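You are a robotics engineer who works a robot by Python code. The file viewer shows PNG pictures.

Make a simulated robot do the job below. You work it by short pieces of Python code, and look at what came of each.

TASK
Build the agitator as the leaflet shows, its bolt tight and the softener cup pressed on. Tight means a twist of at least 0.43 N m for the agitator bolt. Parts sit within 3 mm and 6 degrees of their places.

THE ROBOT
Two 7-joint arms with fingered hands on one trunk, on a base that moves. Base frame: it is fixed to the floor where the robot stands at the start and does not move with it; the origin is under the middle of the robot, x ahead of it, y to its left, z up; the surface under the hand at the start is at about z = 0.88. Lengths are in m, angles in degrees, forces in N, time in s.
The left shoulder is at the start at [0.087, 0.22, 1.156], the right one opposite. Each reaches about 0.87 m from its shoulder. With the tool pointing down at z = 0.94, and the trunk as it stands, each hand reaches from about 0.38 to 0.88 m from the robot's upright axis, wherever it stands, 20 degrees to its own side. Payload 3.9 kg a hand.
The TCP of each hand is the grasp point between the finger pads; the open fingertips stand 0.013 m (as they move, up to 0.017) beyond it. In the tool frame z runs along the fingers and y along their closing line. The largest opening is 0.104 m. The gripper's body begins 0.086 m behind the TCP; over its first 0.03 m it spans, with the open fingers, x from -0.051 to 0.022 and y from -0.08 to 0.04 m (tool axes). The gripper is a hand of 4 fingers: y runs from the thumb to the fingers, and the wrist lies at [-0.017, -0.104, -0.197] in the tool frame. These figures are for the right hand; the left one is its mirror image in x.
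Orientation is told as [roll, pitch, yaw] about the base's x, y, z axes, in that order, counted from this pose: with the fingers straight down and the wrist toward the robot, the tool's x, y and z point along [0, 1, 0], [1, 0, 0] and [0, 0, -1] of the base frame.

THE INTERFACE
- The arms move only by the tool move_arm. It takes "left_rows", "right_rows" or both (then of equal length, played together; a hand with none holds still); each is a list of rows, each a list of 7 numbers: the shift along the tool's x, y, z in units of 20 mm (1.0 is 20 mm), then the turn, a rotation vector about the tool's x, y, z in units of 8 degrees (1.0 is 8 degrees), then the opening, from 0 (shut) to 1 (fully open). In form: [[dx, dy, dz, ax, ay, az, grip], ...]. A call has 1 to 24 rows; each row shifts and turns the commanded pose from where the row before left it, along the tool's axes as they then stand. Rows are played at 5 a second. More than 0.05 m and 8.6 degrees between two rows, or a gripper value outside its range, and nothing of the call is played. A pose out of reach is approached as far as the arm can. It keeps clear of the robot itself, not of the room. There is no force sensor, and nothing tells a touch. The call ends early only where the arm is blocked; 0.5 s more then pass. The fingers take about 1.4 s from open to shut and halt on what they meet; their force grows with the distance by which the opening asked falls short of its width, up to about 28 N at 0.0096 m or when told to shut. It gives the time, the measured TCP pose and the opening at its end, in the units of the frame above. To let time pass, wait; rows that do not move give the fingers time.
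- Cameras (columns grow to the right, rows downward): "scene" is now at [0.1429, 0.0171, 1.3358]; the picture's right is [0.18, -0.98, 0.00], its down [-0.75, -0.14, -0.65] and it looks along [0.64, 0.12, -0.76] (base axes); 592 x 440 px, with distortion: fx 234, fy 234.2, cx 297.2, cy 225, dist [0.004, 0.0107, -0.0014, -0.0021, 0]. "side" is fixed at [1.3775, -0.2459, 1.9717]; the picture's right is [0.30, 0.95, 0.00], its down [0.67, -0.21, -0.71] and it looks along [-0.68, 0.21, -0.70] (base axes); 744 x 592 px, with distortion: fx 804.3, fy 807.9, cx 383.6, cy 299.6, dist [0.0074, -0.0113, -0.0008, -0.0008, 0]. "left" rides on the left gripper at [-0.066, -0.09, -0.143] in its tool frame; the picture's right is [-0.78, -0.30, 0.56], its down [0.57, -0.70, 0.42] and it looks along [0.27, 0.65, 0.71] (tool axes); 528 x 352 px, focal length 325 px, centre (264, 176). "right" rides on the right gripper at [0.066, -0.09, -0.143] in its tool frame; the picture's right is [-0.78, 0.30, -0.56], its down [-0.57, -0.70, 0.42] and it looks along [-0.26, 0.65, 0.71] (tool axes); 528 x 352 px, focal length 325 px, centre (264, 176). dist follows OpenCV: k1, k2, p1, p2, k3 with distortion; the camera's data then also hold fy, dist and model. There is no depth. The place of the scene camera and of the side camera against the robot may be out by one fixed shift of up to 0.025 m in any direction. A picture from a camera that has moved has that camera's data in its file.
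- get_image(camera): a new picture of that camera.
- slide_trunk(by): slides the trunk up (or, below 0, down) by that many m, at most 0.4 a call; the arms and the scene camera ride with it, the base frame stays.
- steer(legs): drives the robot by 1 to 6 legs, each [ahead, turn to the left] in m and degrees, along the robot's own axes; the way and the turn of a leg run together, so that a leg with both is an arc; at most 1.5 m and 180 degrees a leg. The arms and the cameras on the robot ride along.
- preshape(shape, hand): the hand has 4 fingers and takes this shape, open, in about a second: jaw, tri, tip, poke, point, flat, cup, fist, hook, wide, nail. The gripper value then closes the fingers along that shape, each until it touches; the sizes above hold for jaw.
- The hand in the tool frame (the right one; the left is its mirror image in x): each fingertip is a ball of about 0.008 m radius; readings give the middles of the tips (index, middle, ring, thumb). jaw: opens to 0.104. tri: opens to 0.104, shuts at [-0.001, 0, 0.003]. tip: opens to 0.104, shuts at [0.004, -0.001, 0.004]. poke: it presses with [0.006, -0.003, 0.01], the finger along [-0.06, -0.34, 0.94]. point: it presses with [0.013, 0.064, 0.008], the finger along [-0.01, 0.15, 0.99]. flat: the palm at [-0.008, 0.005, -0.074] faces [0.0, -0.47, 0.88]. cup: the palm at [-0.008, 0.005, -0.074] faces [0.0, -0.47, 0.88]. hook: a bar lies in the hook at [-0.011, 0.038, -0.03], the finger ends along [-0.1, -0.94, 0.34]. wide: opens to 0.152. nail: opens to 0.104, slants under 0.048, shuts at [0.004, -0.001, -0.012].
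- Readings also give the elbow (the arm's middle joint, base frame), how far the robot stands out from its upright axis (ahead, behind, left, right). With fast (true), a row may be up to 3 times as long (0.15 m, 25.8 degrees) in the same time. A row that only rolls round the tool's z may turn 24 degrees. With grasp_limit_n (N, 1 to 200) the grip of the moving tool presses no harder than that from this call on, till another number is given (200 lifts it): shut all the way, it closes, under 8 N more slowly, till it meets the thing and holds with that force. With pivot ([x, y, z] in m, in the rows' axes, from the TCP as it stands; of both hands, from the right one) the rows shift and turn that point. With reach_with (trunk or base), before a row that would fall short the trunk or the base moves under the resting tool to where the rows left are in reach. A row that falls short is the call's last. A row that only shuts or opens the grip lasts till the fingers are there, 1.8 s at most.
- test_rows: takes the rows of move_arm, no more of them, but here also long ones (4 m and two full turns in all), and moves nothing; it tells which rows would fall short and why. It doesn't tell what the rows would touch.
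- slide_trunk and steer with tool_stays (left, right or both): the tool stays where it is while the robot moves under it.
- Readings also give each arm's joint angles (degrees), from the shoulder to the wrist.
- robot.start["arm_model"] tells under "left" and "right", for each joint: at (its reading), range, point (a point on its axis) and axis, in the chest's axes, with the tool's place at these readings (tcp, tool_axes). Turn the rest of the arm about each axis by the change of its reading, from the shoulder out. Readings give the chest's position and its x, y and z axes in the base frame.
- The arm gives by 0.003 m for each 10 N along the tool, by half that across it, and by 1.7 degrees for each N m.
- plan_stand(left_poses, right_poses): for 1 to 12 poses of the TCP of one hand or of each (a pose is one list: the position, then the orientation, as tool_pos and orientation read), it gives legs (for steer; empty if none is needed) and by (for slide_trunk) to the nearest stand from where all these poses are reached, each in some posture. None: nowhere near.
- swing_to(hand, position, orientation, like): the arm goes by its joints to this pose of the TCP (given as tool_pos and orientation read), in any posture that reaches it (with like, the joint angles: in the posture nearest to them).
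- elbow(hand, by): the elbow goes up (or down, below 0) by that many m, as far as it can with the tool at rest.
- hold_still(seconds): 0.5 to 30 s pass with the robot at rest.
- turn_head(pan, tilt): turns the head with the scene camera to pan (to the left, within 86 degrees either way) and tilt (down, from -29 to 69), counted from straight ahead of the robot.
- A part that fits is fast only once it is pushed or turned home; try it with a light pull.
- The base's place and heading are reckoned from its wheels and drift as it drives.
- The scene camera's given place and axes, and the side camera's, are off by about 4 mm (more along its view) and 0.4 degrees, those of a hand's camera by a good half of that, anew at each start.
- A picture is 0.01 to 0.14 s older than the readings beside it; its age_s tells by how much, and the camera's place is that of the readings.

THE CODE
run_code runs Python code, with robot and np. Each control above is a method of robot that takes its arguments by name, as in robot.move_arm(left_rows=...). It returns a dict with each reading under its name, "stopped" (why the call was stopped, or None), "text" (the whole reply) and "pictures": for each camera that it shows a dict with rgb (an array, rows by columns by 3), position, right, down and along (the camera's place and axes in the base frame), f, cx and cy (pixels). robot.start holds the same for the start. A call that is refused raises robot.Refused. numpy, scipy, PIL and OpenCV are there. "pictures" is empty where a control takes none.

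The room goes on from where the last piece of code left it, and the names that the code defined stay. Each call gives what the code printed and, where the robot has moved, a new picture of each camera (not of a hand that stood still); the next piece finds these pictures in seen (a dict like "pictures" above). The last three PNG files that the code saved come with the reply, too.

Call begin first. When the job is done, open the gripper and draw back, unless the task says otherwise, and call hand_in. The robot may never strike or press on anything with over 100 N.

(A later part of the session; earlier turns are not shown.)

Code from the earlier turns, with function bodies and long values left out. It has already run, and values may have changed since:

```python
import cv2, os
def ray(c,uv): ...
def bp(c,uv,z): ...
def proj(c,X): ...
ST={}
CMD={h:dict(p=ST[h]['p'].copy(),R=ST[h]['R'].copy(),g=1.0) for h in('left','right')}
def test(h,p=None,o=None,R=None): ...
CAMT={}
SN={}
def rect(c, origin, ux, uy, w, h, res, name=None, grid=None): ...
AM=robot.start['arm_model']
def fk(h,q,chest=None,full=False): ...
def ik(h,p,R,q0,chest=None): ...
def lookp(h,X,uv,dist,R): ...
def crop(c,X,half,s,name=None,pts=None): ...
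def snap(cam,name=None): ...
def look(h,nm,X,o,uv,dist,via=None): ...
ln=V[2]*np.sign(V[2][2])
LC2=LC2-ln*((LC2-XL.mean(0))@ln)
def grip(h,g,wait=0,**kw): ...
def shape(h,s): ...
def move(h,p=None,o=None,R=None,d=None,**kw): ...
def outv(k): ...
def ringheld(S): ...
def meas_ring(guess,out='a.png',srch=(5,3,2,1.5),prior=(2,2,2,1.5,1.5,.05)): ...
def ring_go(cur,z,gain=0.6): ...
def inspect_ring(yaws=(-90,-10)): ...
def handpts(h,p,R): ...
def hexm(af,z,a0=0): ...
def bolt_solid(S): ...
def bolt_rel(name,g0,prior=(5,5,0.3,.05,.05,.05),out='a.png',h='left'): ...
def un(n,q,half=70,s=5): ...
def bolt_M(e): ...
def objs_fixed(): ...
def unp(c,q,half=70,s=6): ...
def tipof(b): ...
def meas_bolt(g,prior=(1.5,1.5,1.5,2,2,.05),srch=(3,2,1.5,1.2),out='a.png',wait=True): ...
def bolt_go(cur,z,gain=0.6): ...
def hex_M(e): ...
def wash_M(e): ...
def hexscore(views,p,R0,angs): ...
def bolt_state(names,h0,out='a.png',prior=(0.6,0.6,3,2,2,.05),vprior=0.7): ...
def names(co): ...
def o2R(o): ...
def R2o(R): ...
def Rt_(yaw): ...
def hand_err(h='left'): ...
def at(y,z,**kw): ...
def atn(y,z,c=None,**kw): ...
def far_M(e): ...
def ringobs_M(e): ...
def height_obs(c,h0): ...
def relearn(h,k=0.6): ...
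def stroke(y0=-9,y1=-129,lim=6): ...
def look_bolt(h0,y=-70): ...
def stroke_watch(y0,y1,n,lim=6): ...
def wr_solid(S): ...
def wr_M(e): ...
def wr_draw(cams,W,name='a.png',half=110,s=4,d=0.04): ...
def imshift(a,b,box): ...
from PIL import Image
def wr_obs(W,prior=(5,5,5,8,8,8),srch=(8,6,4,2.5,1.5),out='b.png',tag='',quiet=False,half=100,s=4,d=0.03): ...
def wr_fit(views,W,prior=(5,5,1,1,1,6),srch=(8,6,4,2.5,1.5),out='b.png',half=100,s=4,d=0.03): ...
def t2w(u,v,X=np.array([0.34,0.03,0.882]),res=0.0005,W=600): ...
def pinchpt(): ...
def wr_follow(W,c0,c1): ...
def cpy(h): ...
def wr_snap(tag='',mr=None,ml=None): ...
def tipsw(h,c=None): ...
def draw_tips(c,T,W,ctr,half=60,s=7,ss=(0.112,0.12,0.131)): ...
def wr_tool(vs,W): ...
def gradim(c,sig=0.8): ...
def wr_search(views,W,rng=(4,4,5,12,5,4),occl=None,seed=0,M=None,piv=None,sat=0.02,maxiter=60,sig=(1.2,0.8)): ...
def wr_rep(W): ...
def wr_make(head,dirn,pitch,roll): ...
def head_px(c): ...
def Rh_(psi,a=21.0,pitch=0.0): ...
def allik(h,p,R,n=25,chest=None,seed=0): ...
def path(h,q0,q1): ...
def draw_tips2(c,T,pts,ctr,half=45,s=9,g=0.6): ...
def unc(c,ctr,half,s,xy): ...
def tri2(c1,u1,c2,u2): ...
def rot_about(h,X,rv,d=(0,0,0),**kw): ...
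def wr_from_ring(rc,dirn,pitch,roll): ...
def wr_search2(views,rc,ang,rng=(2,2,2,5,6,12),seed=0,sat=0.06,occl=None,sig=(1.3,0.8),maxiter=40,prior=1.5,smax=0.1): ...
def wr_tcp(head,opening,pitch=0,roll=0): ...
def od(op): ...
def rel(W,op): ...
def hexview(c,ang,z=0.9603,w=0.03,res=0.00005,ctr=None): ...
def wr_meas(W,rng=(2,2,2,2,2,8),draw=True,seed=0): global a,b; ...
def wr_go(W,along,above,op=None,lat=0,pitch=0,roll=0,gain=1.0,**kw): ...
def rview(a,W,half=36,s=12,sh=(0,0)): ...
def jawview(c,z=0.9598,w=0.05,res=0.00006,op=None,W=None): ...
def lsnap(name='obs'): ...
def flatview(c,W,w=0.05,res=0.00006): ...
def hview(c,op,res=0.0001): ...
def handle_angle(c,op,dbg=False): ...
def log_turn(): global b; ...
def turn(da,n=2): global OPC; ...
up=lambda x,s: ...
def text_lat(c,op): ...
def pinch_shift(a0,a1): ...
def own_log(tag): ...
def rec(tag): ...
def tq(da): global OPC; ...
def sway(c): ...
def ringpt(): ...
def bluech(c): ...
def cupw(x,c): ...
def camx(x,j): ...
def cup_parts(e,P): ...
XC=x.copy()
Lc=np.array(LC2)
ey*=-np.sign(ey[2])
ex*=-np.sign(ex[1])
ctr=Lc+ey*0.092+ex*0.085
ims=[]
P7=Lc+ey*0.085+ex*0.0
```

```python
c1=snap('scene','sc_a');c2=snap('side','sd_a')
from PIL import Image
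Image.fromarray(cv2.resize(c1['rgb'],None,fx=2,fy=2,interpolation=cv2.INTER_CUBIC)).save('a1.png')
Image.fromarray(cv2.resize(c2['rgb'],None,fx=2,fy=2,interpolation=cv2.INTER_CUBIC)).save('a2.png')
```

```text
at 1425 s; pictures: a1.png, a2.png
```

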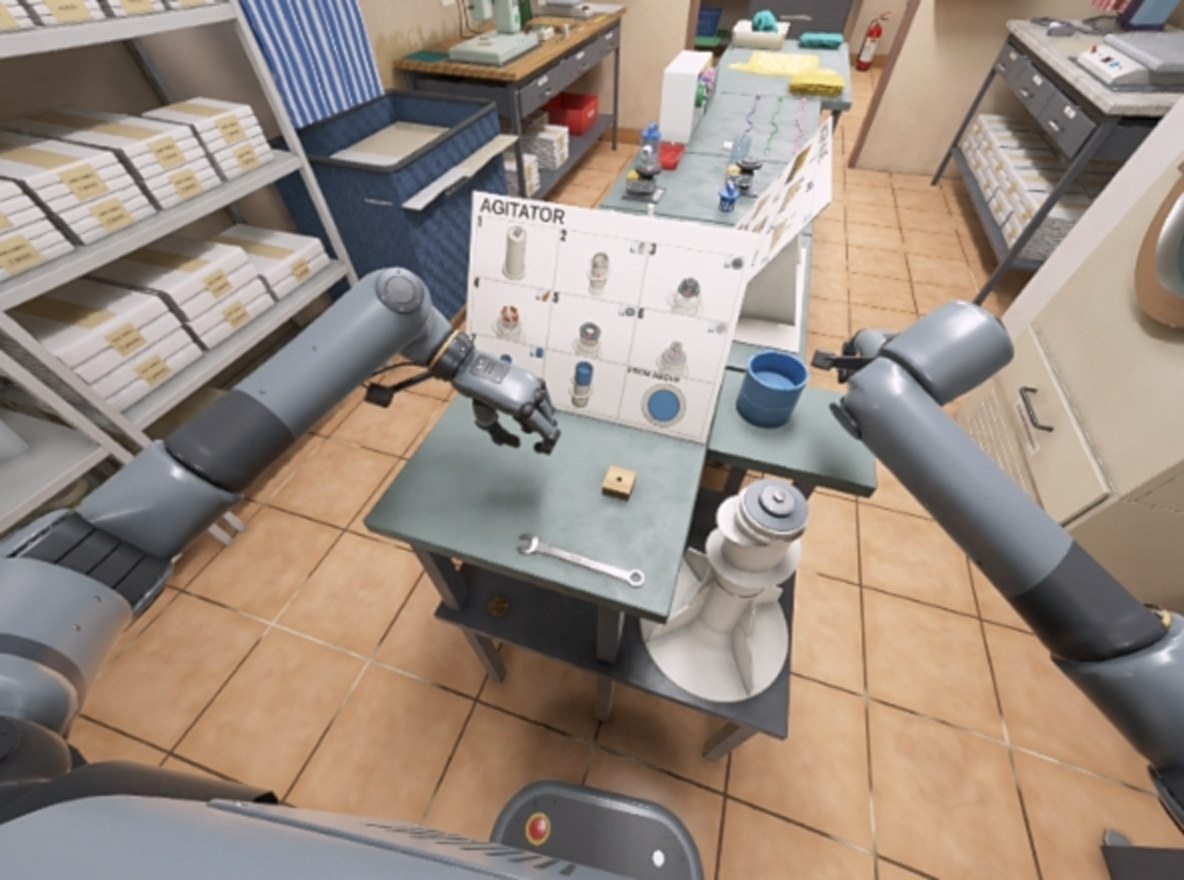

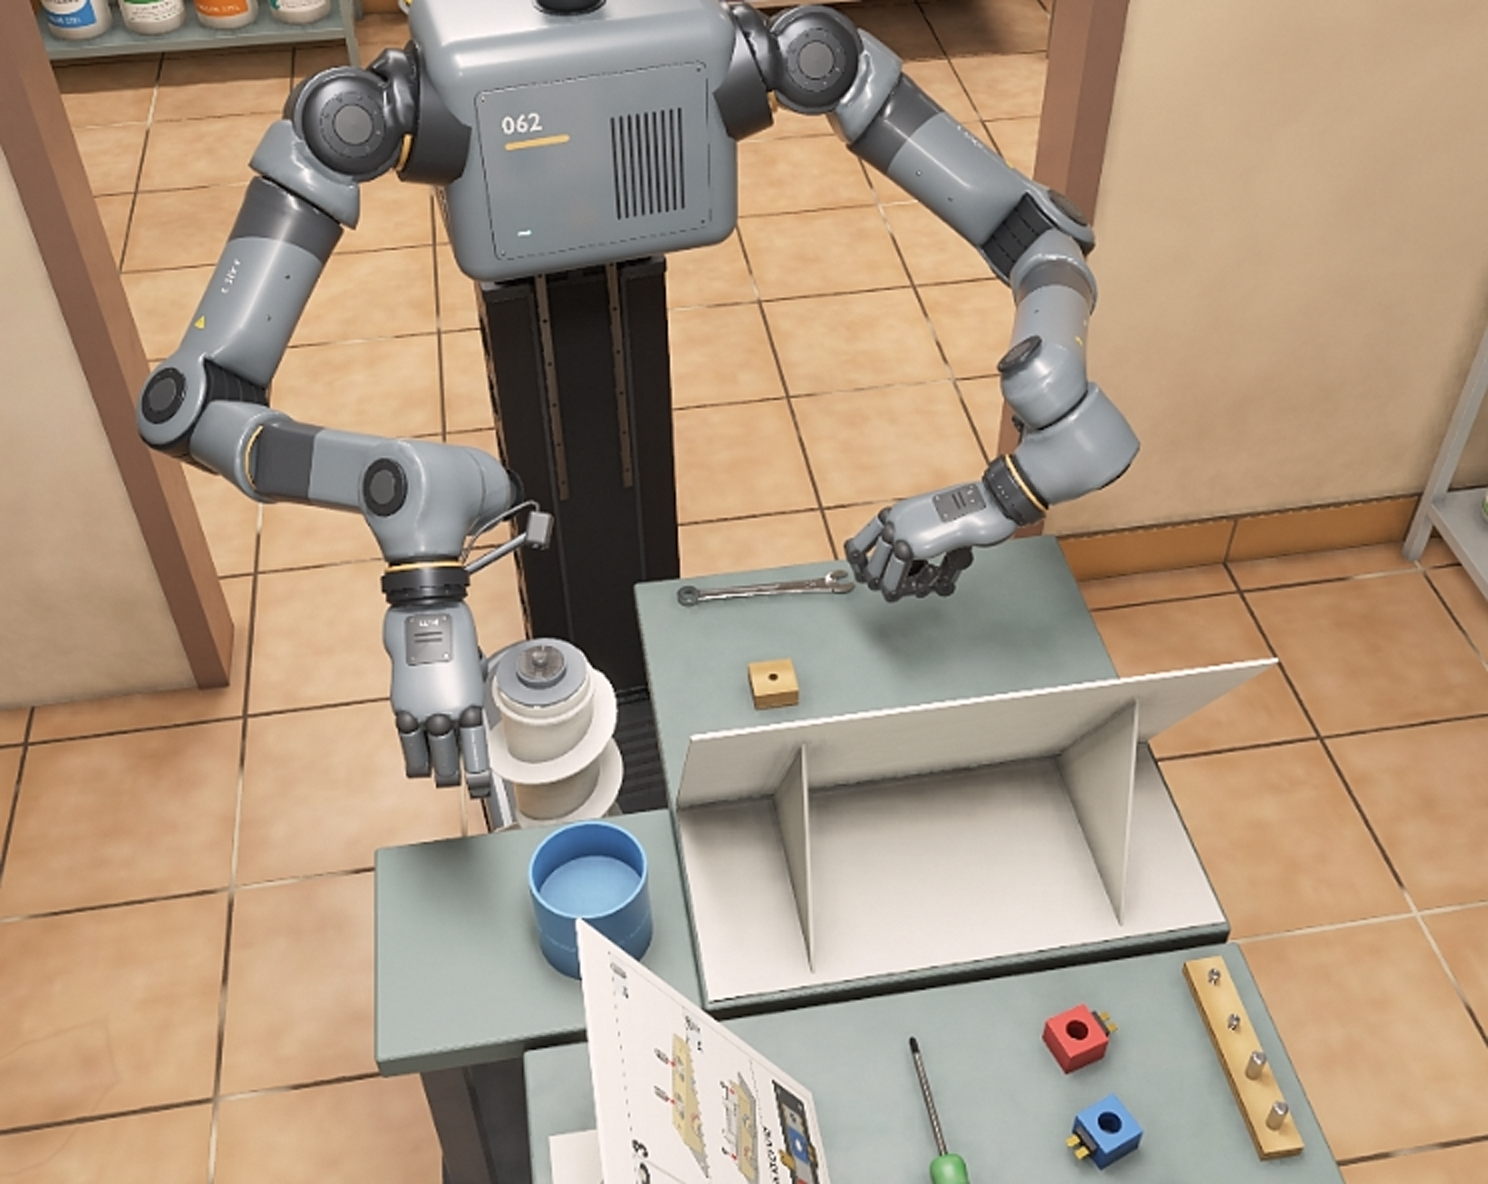

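```python
try: print(tri2(c1,(414,101.5),c2,(290,460.5)))
except Exception as e: print(e)
move('left',d=[-0.02,0.02,0.05])
R=o2R([0,-25,10]);p=lookp('left',P7,(420,130),0.23,R);print(p)
print(test('left',[0.39,0.2,1.02],o=[0,-20,-40]))
```

```text
(array([ 0.8091, -0.188 ,  1.1444]), array([-0.0849, -0.0056]), array([-0.1901,  0.0024]))
[0.5211 0.2181 0.9652]
every row is in reach
left fingertips at the last pose, as now bent (base frame): [[0.395, 0.184, 1.038], [0.384, 0.22, 1.062], [0.391, 0.239, 1.069], [0.372, 0.214, 1.025]]
at 1426 s; pictures: scene, left, side
```

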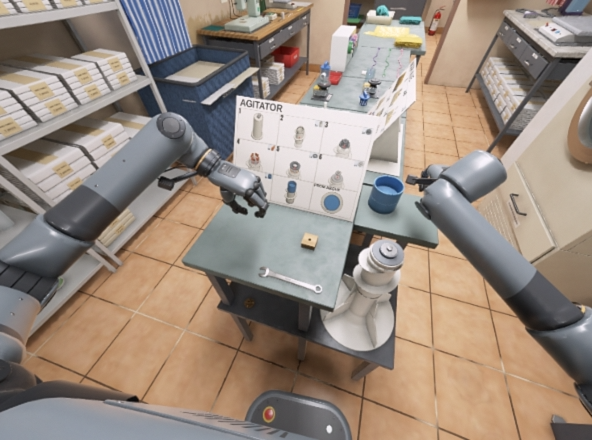

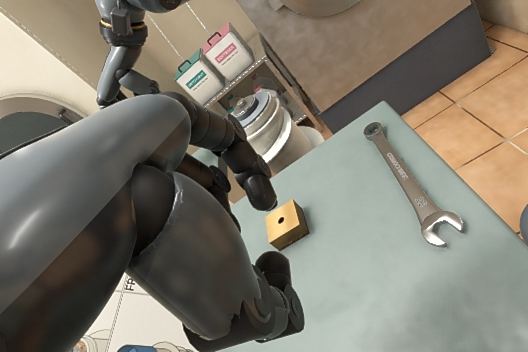

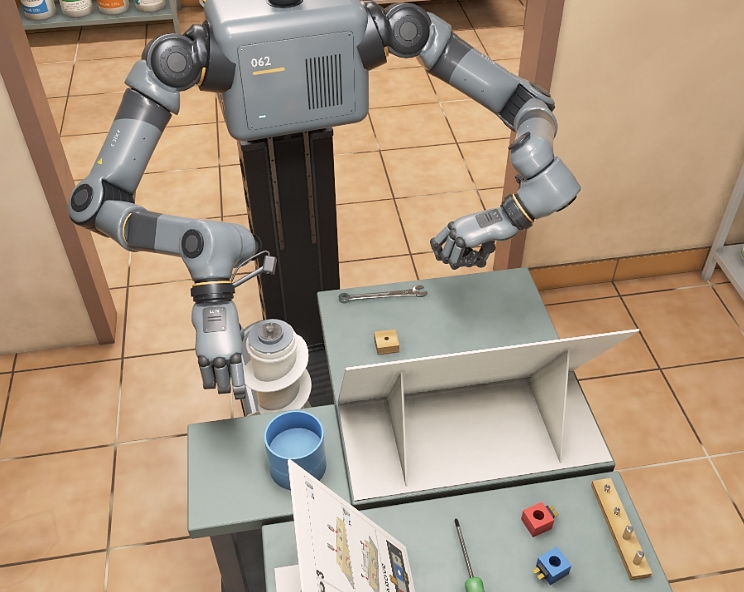

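```python
move('left',[0.42,0.2,1.02],o=[0,-20,-40])
move('left',[0.46,0.21,1.0],o=[0,-25,10])
look('left','p7',P7,[0,-25,10],(420,130),0.23)
c=SN['p7']
Image.fromarray(cv2.resize(c['rgb'][:, 200:],None,fx=4,fy=4,interpolation=cv2.INTER_CUBIC)).save('a1.png')
```

```text
p7 tcp [0.5211 0.2181 0.9652] cam [0.3943 0.1319 1.059 ] every row is in reach
left fingertips at
at 1431 s; pictures: scene, left, side, a1.png
```

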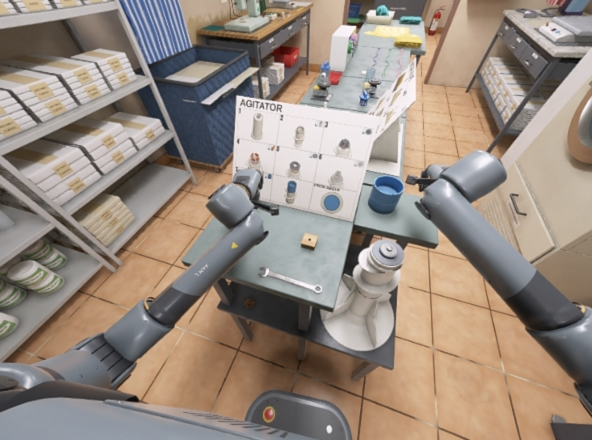

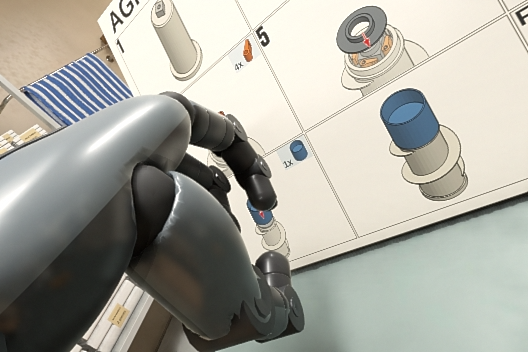

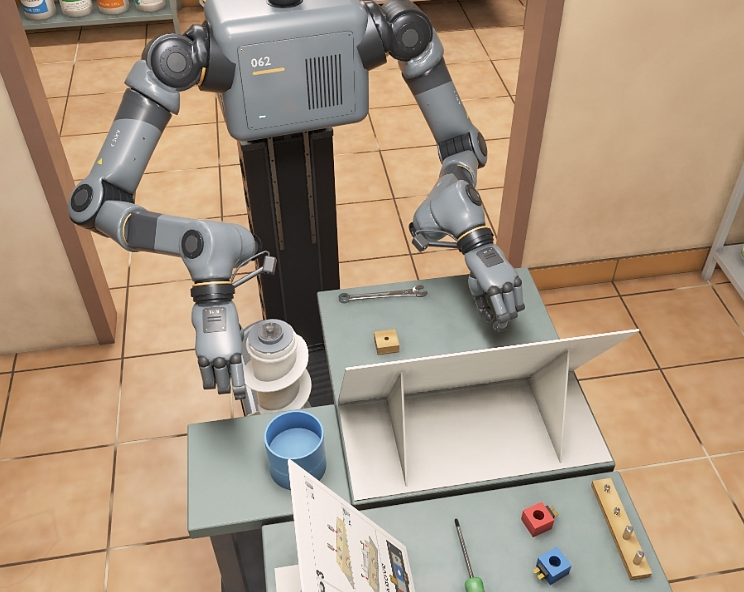

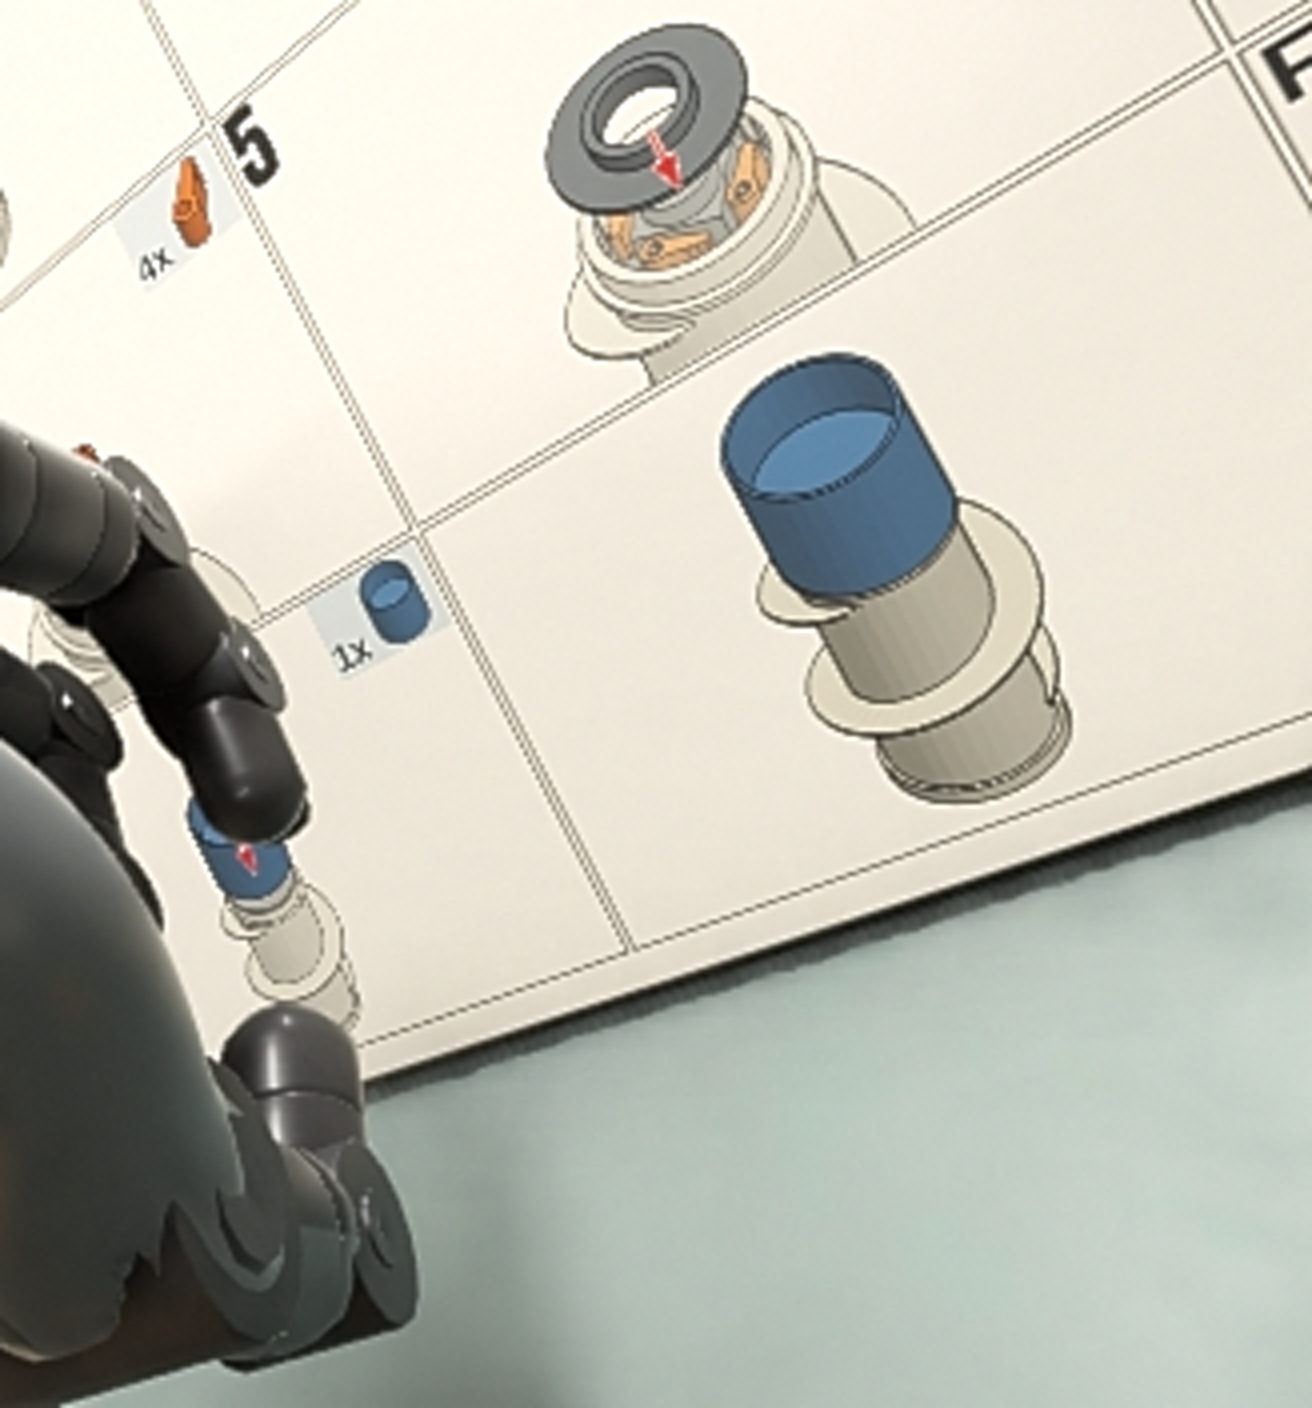

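```python
c=SN['p7']
# own rectification on leaflet plane
u=np.cross([0,0,1],ln);u/=np.linalg.norm(u); v=np.cross(ln,u)
print(u,v)
def onplane(c,uv):
    d=ray(c,uv); d=d[1] if isinstance(d,tuple) else d
    e=np.array(c['position']); t=((LC2-e)@ln)/(d@ln); return e+t*d
Xc_=onplane(c,(423,142))
s_=0.00008
gx,gy=np.meshgrid((np.arange(900)-450)*s_,(np.arange(1200)-600)*s_)
P_=Xc_+gx[...,None]*u+(-gy[...,None])*v
uv=proj(c,P_.reshape(-1,3)).reshape(1200,900,2).astype(np.float32)
im=cv2.remap(c['rgb'],uv[...,0],uv[...,1],cv2.INTER_CUBIC)
Image.fromarray(im).save('a1.png')
```

```text
[-0.129  -0.9916  0.    ] [ 0.4952 -0.0644  0.8664]
at 1431 s; pictures: a1.png
```

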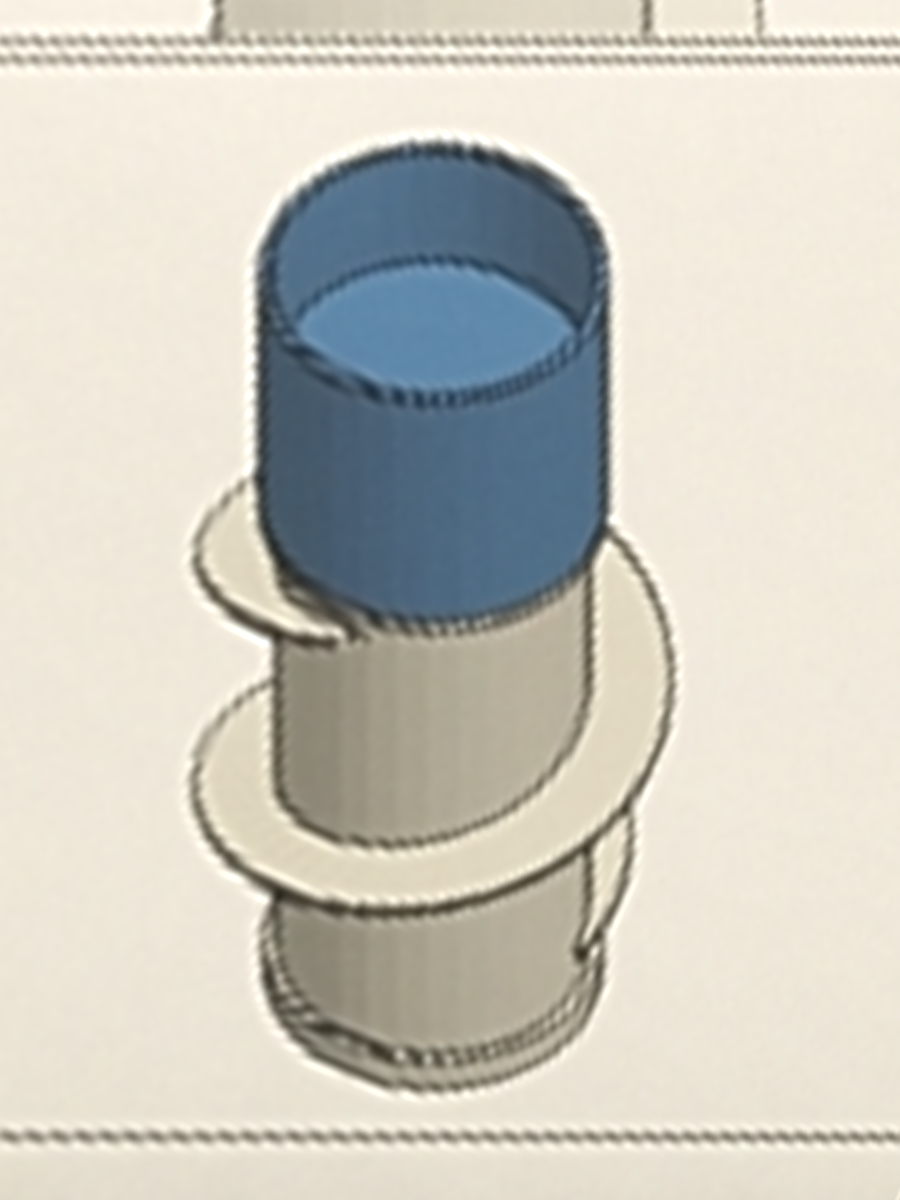

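```python
move('left',[0.44,0.2,1.02],o=[0,-20,-20])
move('left',[0.41,0.15,1.02],o=[0,-15,-85])
CUP=np.array([0.6403,-0.1664,0.8805])
for yaw in(-20,-10,0,10,20,30):
    for z in (0.945,1.03):
        print(yaw,z,test('right',[CUP[0],CUP[1],z],o=[0,0,yaw])[:160].replace('\n',' | '))
print(CAMT['left'],CAMT['right'])
```

```text
-20 0.945 every row is in reach | right fingertips at the last pose, as now bent (base frame): [[0.662, -0.165, 0.955], [0.635, -0.176, 0.99], [0.625, -0.192, 0.998], [0.62
-20 1.03 every row is in reach | right fingertips at the last pose, as now bent (base frame): [[0.662, -0.165, 1.04], [0.635, -0.176, 1.075], [0.625, -0.192, 1.083], [0.62
-10 0.945 every row is in reach | right fingertips at the last pose, as now bent (base frame): [[0.662, -0.161, 0.955], [0.637, -0.176, 0.99], [0.63, -0.194, 0.998], [0.621
-10 1.03 every row is in reach | right fingertips at the last pose, as now bent (base frame): [[0.662, -0.161, 1.04], [0.637, -0.176, 1.075], [0.629, -0.194, 1.083], [0.62
0 0.945 every row is in reach | right fingertips at the last pose, as now bent (base frame): [[0.661, -0.158, 0.955], [0.638, -0.178, 0.99], [0.634, -0.197, 0.998], [0.62
0 1.03 every row is in reach | right fingertips at the last pose, as now bent (base frame): [[0.66, -0.157, 1.04], [0.638, -0.177, 1.075], [0.634, -0.196, 1.083], [0.62,
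10 0.945 every row is in reach | right fingertips at the last pose, as now bent (base frame): [[0.659, -0.155, 0.955], [0.641, -0.178, 0.99], [0.64, -0.197, 0.998], [0.621
10 1.03 every row is in reach | right fingertips at the last pose, as now bent (base frame): [[0.659, -0.154, 1.04], [0.64, -0.178, 1.075], [0.64, -0.197, 1.083], [0.621,
20 0.945 every row is in reach | right fingertips at the last pose, as now bent (base frame): [[0.656, -0.152, 0.955], [0.642, -0.178, 0.99], [0.645, -0.197, 0.998], [0.62
20 1.03 every row is in reach | right fingertips at the last pose, as now bent (base frame): [[0.656, -0.151, 1.04], [0.642, -0.178, 1.075], [0.645, -0.197, 1.083], [0.62
30 0.945 every row is in reach | right fingertips at the last pose, as now bent (base frame): [[0.654, -0.149, 0.955], [0.644, -0.178, 0.99], [0.65, -0.196, 0.998], [0.623
30 1.03 every row is in reach | right fingertips at the last pose, as now bent (base frame): [[0.653, -0.149, 1.04], [0.644, -0.178, 1.075], [0.65, -0.196, 1.083], [0.623
{'R': array([[-0.7756, -0.2948,  0.5581],
       [ 0.5726, -0.7006,  0.4258],
       [ 0.2655,  0.6499,  0.7122]]), 'p': array([-0.0629, -0.0872, -0.1441])} {'R': array([[-0.7751,  0.2959, -0.5583],
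       [-0.5744, -0.6982,  0.4274],
       [-0.2634,  0.6519,  0.7111]]), 'p': array([ 0.0647, -0.09  , -0.1411])}
at 1435 s; pictures: scene, left, side
```

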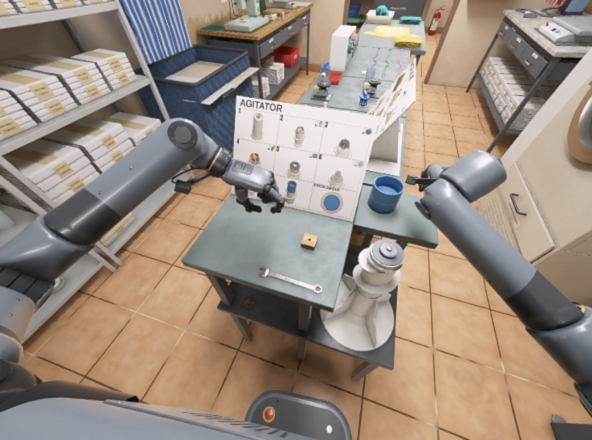

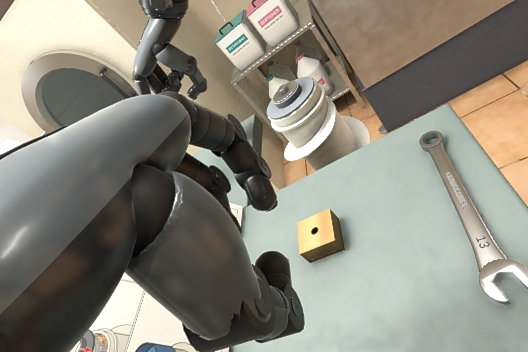

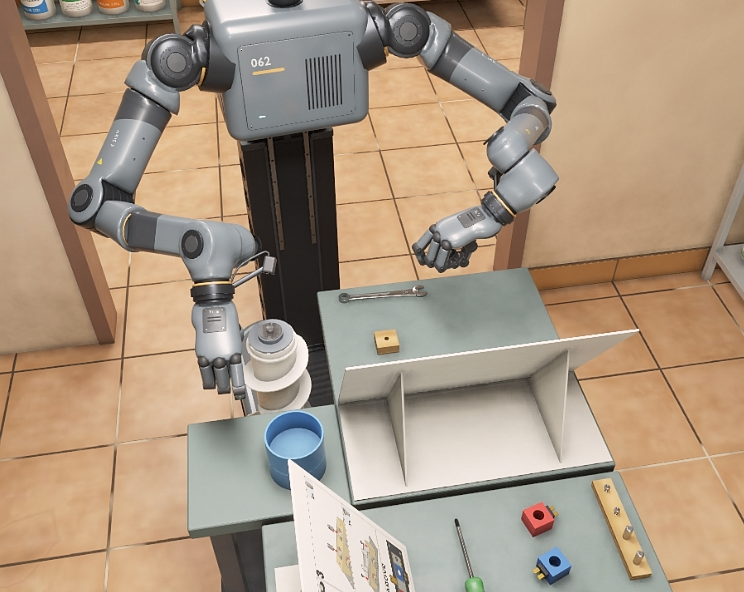

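```python
move('right',[0.50,-0.22,1.06],o=[0,0,10])
move('right',[0.43,-0.16,1.05],o=[0,0,10])
shape('right','tri')
grip('right',1.0,grasp_limit_n=20)
print(ST['right']['tips'],ST['right']['gap'])
R=o2R([0,-35,-88]); p=lookp('left',CMD['right']['p']+[0,0,0.0],(380,110),0.34,R); print(p,p+R@CAMT['left']['p'],test('left',p,R=R)[:200])
```

```text
[[ 0.0114  0.0576  0.0028]
 [-0.0115  0.0601  0.0045]
 [-0.0295 -0.0064 -0.0543]
 [-0.0003 -0.0594  0.0009]] 0.0972
[0.5272 0.0153 1.07  ] [0.459  0.167  1.1381] every row is in reach
left fingertips at the last pose, as now bent (base frame): [[0.518, 0.007, 1.091], [0.537, 0.045, 1.106], [0.555, 0.053, 1.11], [0.525, 0.04, 1.069]]
at 1440 s; pictures: scene, right, side
```

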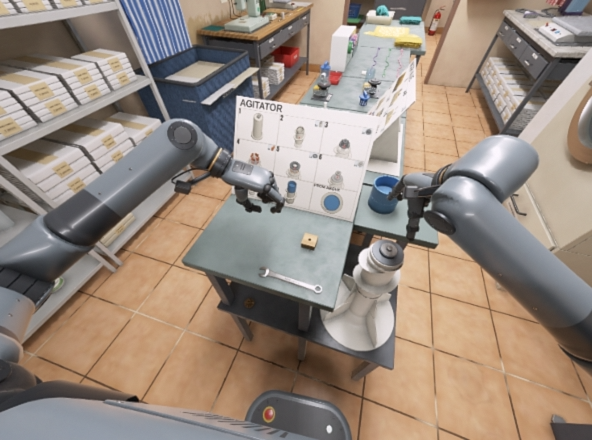

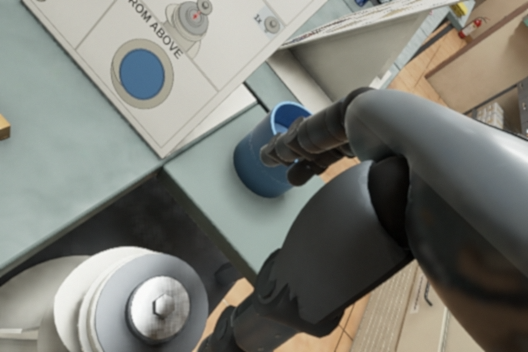

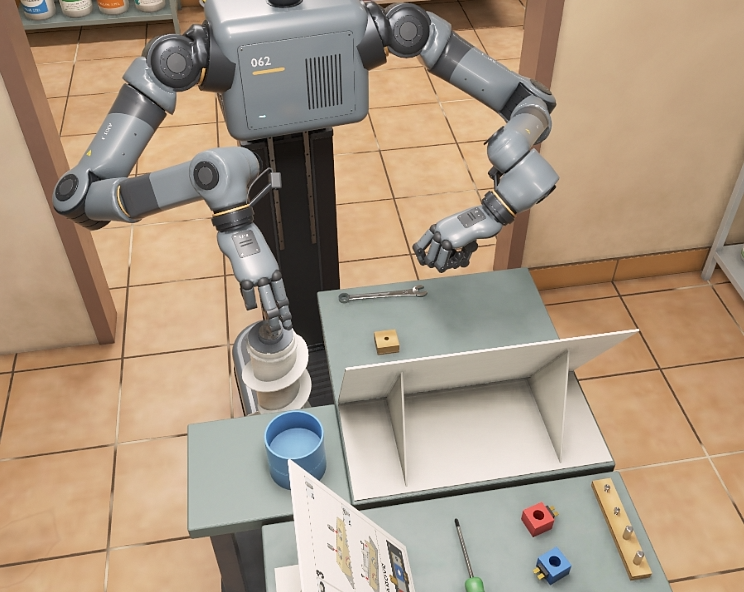

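```python
R=o2R([0,-35,-92]); p=lookp('left',CMD['right']['p']+[0,0,0.01],(400,130),0.34,R); print(p,p+R@CAMT['left']['p'], ((handpts('left',p,R)-LC2)@ln).min())
move('left',p,R=R); robot.hold_still(seconds=0.5)
c=snap('left','prof1')
Rr=CMD['right']['R'];pr=CMD['right']['p']
im=rect(c,pr+Rr@[0.004,0,-0.03],-Rr[:,1],Rr[:,2],0.2,0.16,0.0002)
for y in np.arange(-0.08,0.0801,0.02):
    cv2.line(im,(int(500-y/0.0002),0),(int(500-y/0.0002),799),(0,255,0),1)
for z in np.arange(-0.1,0.0401,0.02):
    cv2.line(im,(0,int(400+(z+0.03)/0.0002)),(999,int(400+(z+0.03)/0.0002)),(0,255,0) if abs(z)>1e-6 else (255,0,0),1)
Image.fromarray(im).save('a1.png'); print(ST['right']['tips'])
```

```text
[ 0.5423 -0.0005  1.1054] [0.4848 0.1557 1.1734] 0.04972364413397692
[[ 0.0114  0.0576  0.0028]
 [-0.0115  0.0601  0.0045]
 [-0.0295 -0.0064 -0.0543]
 [-0.0003 -0.0594  0.0009]]
at 1445 s; pictures: scene, left, side, a1.png
```

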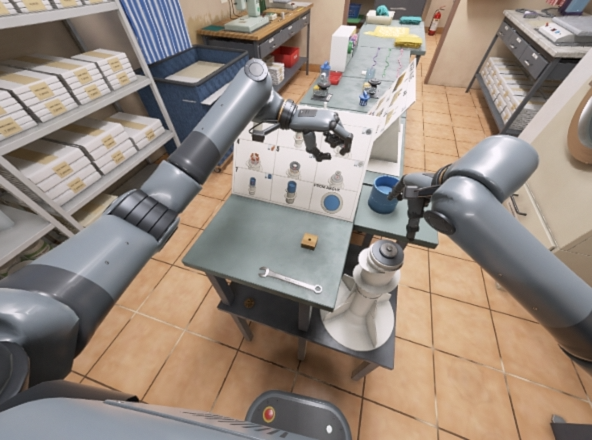

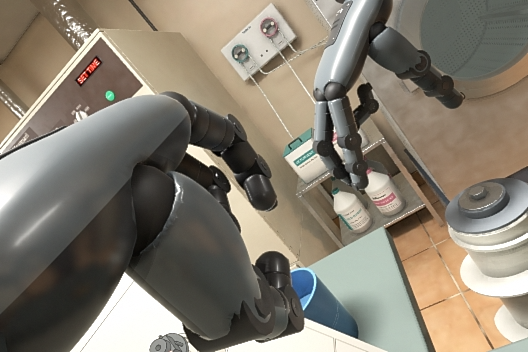

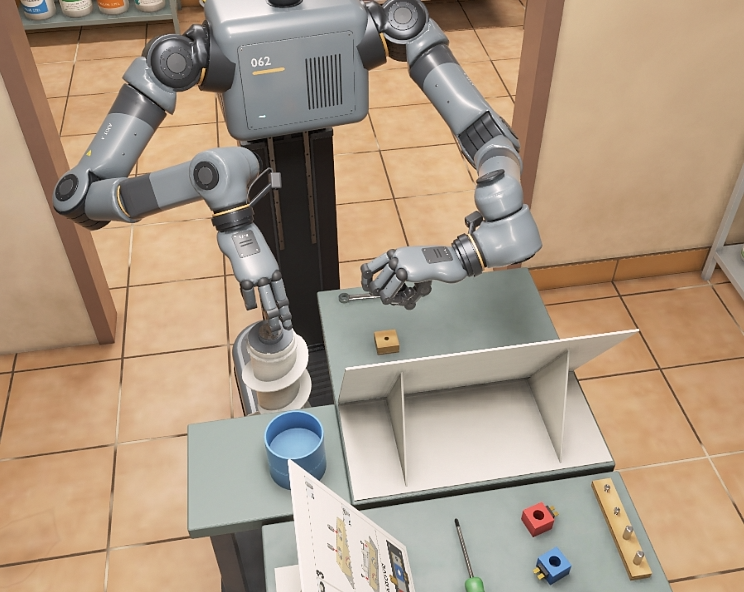

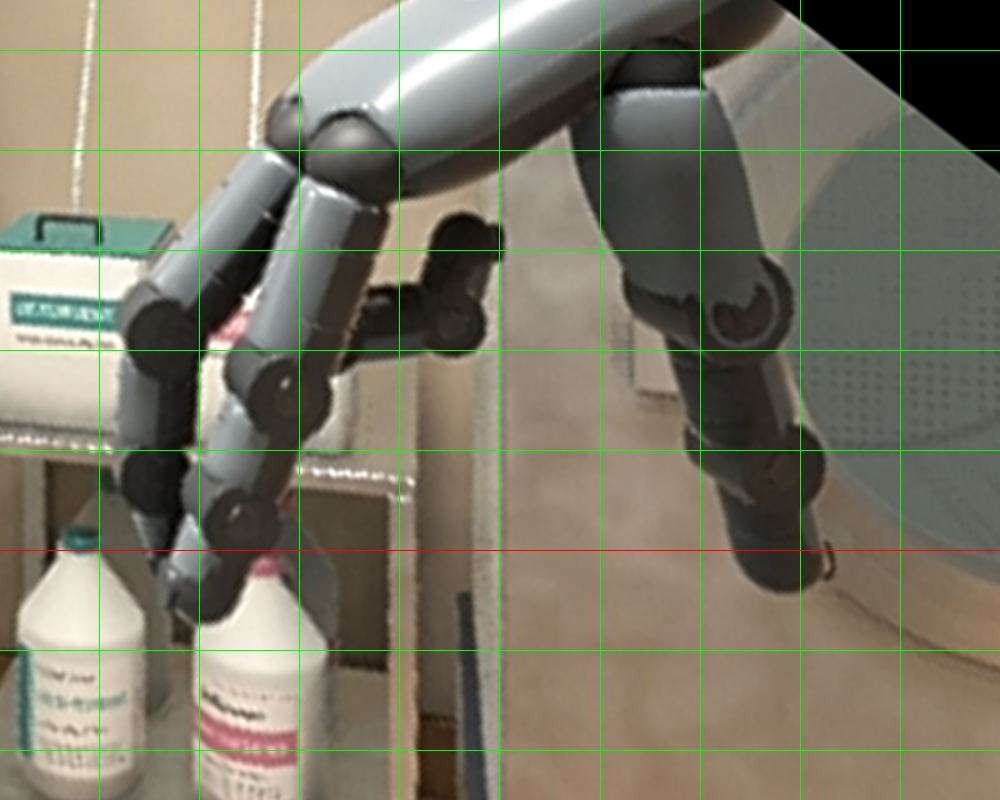

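```python
move('left',[0.44,0.14,1.08],o=[0,-20,-88])
print(ST['right']['q'],ST['right']['elbow'])
for roll in(60,75):
  for yaw in(-40,-20,0):
    print(roll,yaw,[test('right',P,o=[roll,0,yaw])[:90].replace('\n',' | ')[:60] for P in ([CUP[0],CUP[1],0.943],[0.4033,-0.1575,0.99],[0.5,-0.27,1.06])])
c=snap('scene')
for uv in [(510,265),(450,235),(592,320),(560,340)]:
    print(uv,bp(c,uv,0.0))
```

```text
[26.7, 48.8, -27.0, 130.6, 36.3, -89.8, 44.9] [0.1125, -0.4186, 1.084]
60 -40 ['every row is in reach | right fingertips at the last pose, a', 'every row is in reach | right fingertips at the last pose, a', 'every row is in reach | right fingertips at the last pose, a']
60 -20 ['every row is in reach | right fingertips at the last pose, a', 'every row is in reach | right fingertips at the last pose, a', 'every row is in reach | right fingertips at the last pose, a']
60 0 ['every row is in reach | right fingertips at the last pose, a', 'every row is in reach | right fingertips at the last pose, a', 'every row is in reach | right fingertips at the last pose, a']
75 -40 ['every row is in reach | right fingertips at the last pose, a', 'every row is in reach | right fingertips at the last pose, a', 'every row is in reach | right fingertips at the last pose, a']
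75 -20 ['every row is in reach | right fingertips at the last pose, a', 'every row is in reach | right fingertips at the last pose, a', 'every row is in reach | right fingertips at the last pose, a']
75 0 ['every row is in reach | right fingertips at the last pose, a', 'every row is in reach | right fingertips at the last pose, a', 'every row is in reach | right fingertips at the last pose, a']
(510, 265) [ 1.1456 -1.2912  0.    ]
(450, 235) [ 1.3512 -0.9463  0.    ]
(592, 320) [ 0.8322 -1.5938  0.    ]
(560, 340) [ 0.6744 -1.3622  0.    ]
at 1452 s; pictures: scene, left, side
```

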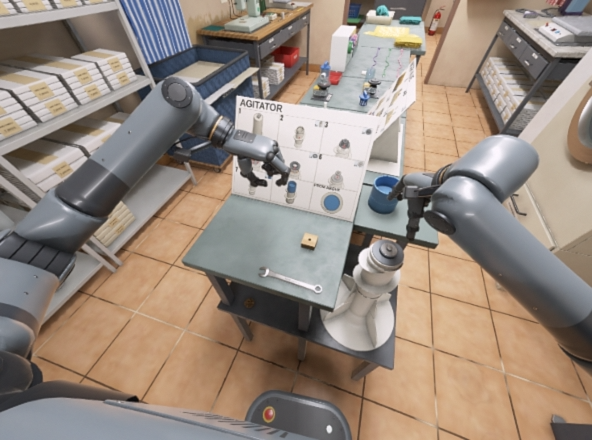

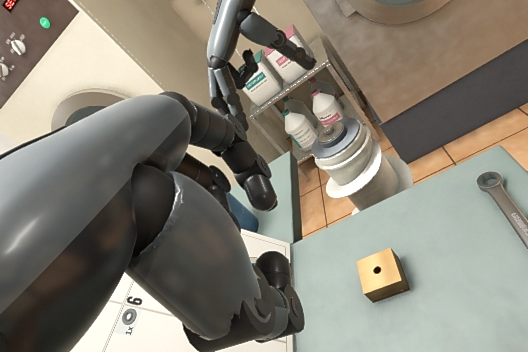

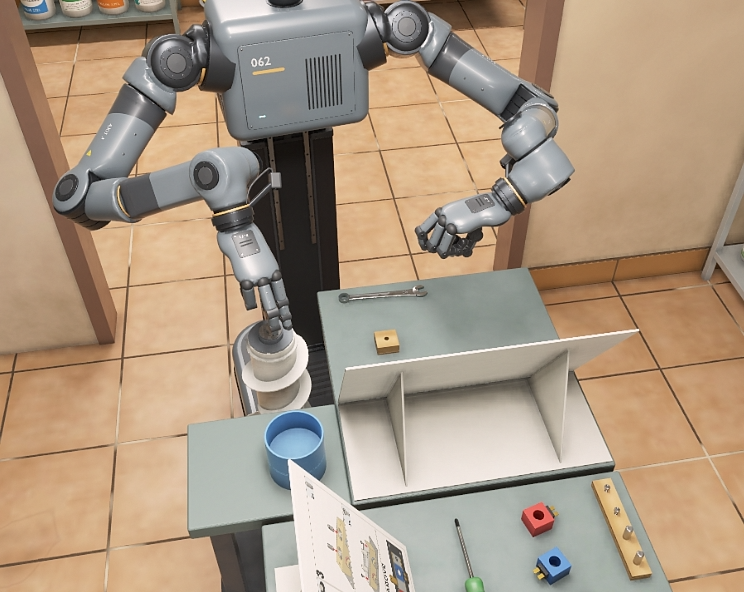

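```python
print(AM['right']['range'])
q0=np.array(ST['right']['q'])
for yaw in(-30,-15,0):
    q=q0
    for P in ([0.5,-0.27,1.06],[CUP[0],CUP[1],0.943],[0.4033,-0.1575,0.99]):
        q,e=ik('right',np.array(P),o2R([75,0,yaw]),q); p_,R_,J=fk('right',q,None,True)
        print(yaw,P,q.round(0),round(e,2),'elbow',J[3].round(3),'wrist',J[5].round(3),J[6].round(3))
c=SN['sd_a']
for uv in [(188,425),(189,530),(333,405),(262,523)]: print(uv,bp(c,uv,0.882))
print(bp(c,(294.5,437.5),0.965))
```

```text
[[-66.0, 170.0], [-23.0, 147.0], [-147.0, 147.0], [2.0, 144.0], [-164.0, 164.0], [-115.0, 115.0], [-172.0, 172.0]]
-30 [0.5, -0.27, 1.06] [ -3.  23.   9. 120.  53. -43.  58.] 0.01 elbow [-0.018 -0.341  0.983] wrist [ 0.312 -0.386  1.095] [ 0.362 -0.366  1.083]
-30 [np.float64(0.6403), np.float64(-0.1664), 0.943] [ 20.  12.  -4.  80.  49. -25.  44.] 0.0 elbow [ 0.102 -0.27   0.992] wrist [ 0.453 -0.282  0.978] [ 0.503 -0.262  0.966]
-30 [0.4033, -0.1575, 0.99] [-24.   6.  -8. 133.  35. -35.  51.] 0.0 elbow [-0.13  -0.245  0.974] wrist [ 0.216 -0.273  1.025] [ 0.266 -0.253  1.013]
-15 [0.5, -0.27, 1.06] [  3.  30.  14. 110.  80. -54.  38.] 0.01 elbow [ 0.014 -0.37   1.002] wrist [ 0.349 -0.431  1.095] [ 0.392 -0.398  1.083]
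-15 [np.float64(0.6403), np.float64(-0.1664), 0.943] [ 28.  16.   3.  68.  78. -42.  16.] 0.0 elbow [ 0.141 -0.289  1.02 ] wrist [ 0.489 -0.327  0.978] [ 0.532 -0.295  0.966]
-15 [0.4033, -0.1575, 0.99] [-17.  11.   2. 128.  63. -49.  34.] 0.0 elbow [-0.093 -0.278  0.969] wrist [ 0.252 -0.318  1.025] [ 0.295 -0.286  1.013]
0 [0.5, -0.27, 1.06] [ 13.  30.  17.  96.  93. -71.  25.] 0.01 elbow [ 0.064 -0.372  1.017] wrist [ 0.396 -0.464  1.095] [ 0.429 -0.422  1.083]
0 [np.float64(0.6403), np.float64(-0.1664), 0.943] [ 45.  19.  10.  40.  89. -61.  -5.] 0.0 elbow [ 0.206 -0.288  1.082] wrist [ 0.536 -0.361  0.978] [ 0.569 -0.318  0.966]
0 [0.4033, -0.1575, 0.99] [ -8.  17.   8. 119.  81. -62.  24.] 0.0 elbow [-0.047 -0.308  0.971] wrist [ 0.299 -0.352  1.025] [ 0.332 -0.309  1.013]
(188, 425) [ 0.5099 -0.316   0.882 ]
(189, 530) [ 0.7038 -0.3401  0.882 ]
(333, 405) [ 0.5416 -0.075   0.882 ]
(262, 523) [ 0.725  -0.2338  0.882 ]
[ 0.6476 -0.1596  0.965 ]
at 1452 s; pictures: none, as the robot has not moved
```

```python
move('right',[0.47,-0.24,1.10],o=[10,0,5])
move('right',[0.52,-0.28,1.08],o=[72,0,-10])
shape('right','wide'); print(ST['right']['tips'],ST['right']['gap'],ST['right']['q'],ST['right']['elbow'])
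TW={}
for g in (0.85,0.75,0.68,0.62,0.56):
    grip('right',g,1); TW[g]=(ST['right']['tips'].copy(),ST['right']['gap']); print(g,ST['right']['gap'],ST['right']['tips'].round(4).tolist())
grip('right',0.62,1)
c=snap('scene'); crop(c,CMD['right']['p'],70,7,'a1.png')
c=snap('side'); crop(c,CMD['right']['p'],90,6,'a2.png')
```

```text
[[ 0.0145  0.0822 -0.0131]
 [-0.0113  0.0815 -0.0117]
 [-0.0366  0.0786 -0.0137]
 [ 0.0004 -0.0833 -0.0128]] 0.1471 [12.6, 28.4, 17.6, 103.3, 79.3, -65.0, 35.1] [0.0609, -0.3624, 1.0087]
0.85 0.1277 [[0.0139, 0.0711, -0.0056], [-0.0106, 0.0727, -0.0039], [-0.0359, 0.0728, -0.0082], [-0.0004, -0.0722, -0.0051]]
0.75 0.1155 [[0.013, 0.0641, 0.0], [-0.0109, 0.0652, 0.0012], [-0.0347, 0.0649, -0.0025], [0.0002, -0.0641, -0.0019]]
0.68 0.0953 [[0.0118, 0.058, 0.003], [-0.0107, 0.0581, 0.0042], [-0.0352, 0.0595, 0.0003], [0.0001, -0.0598, 0.0011]]
0.62 0.0933 [[0.0126, 0.0538, 0.0038], [-0.0113, 0.0548, 0.0041], [-0.034, 0.0551, -0.0001], [0.0004, -0.0561, 0.0031]]
0.56 0.0881 [[0.0113, 0.05, 0.0045], [-0.0112, 0.05, 0.0042], [-0.0345, 0.0497, -0.0002], [-0.0001, -0.0513, 0.004]]
a1.png origin 392 116 scale 7
a2.png origin 100 254 scale 6
at 1467 s; pictures: scene, right, side, a1.png, a2.png
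```

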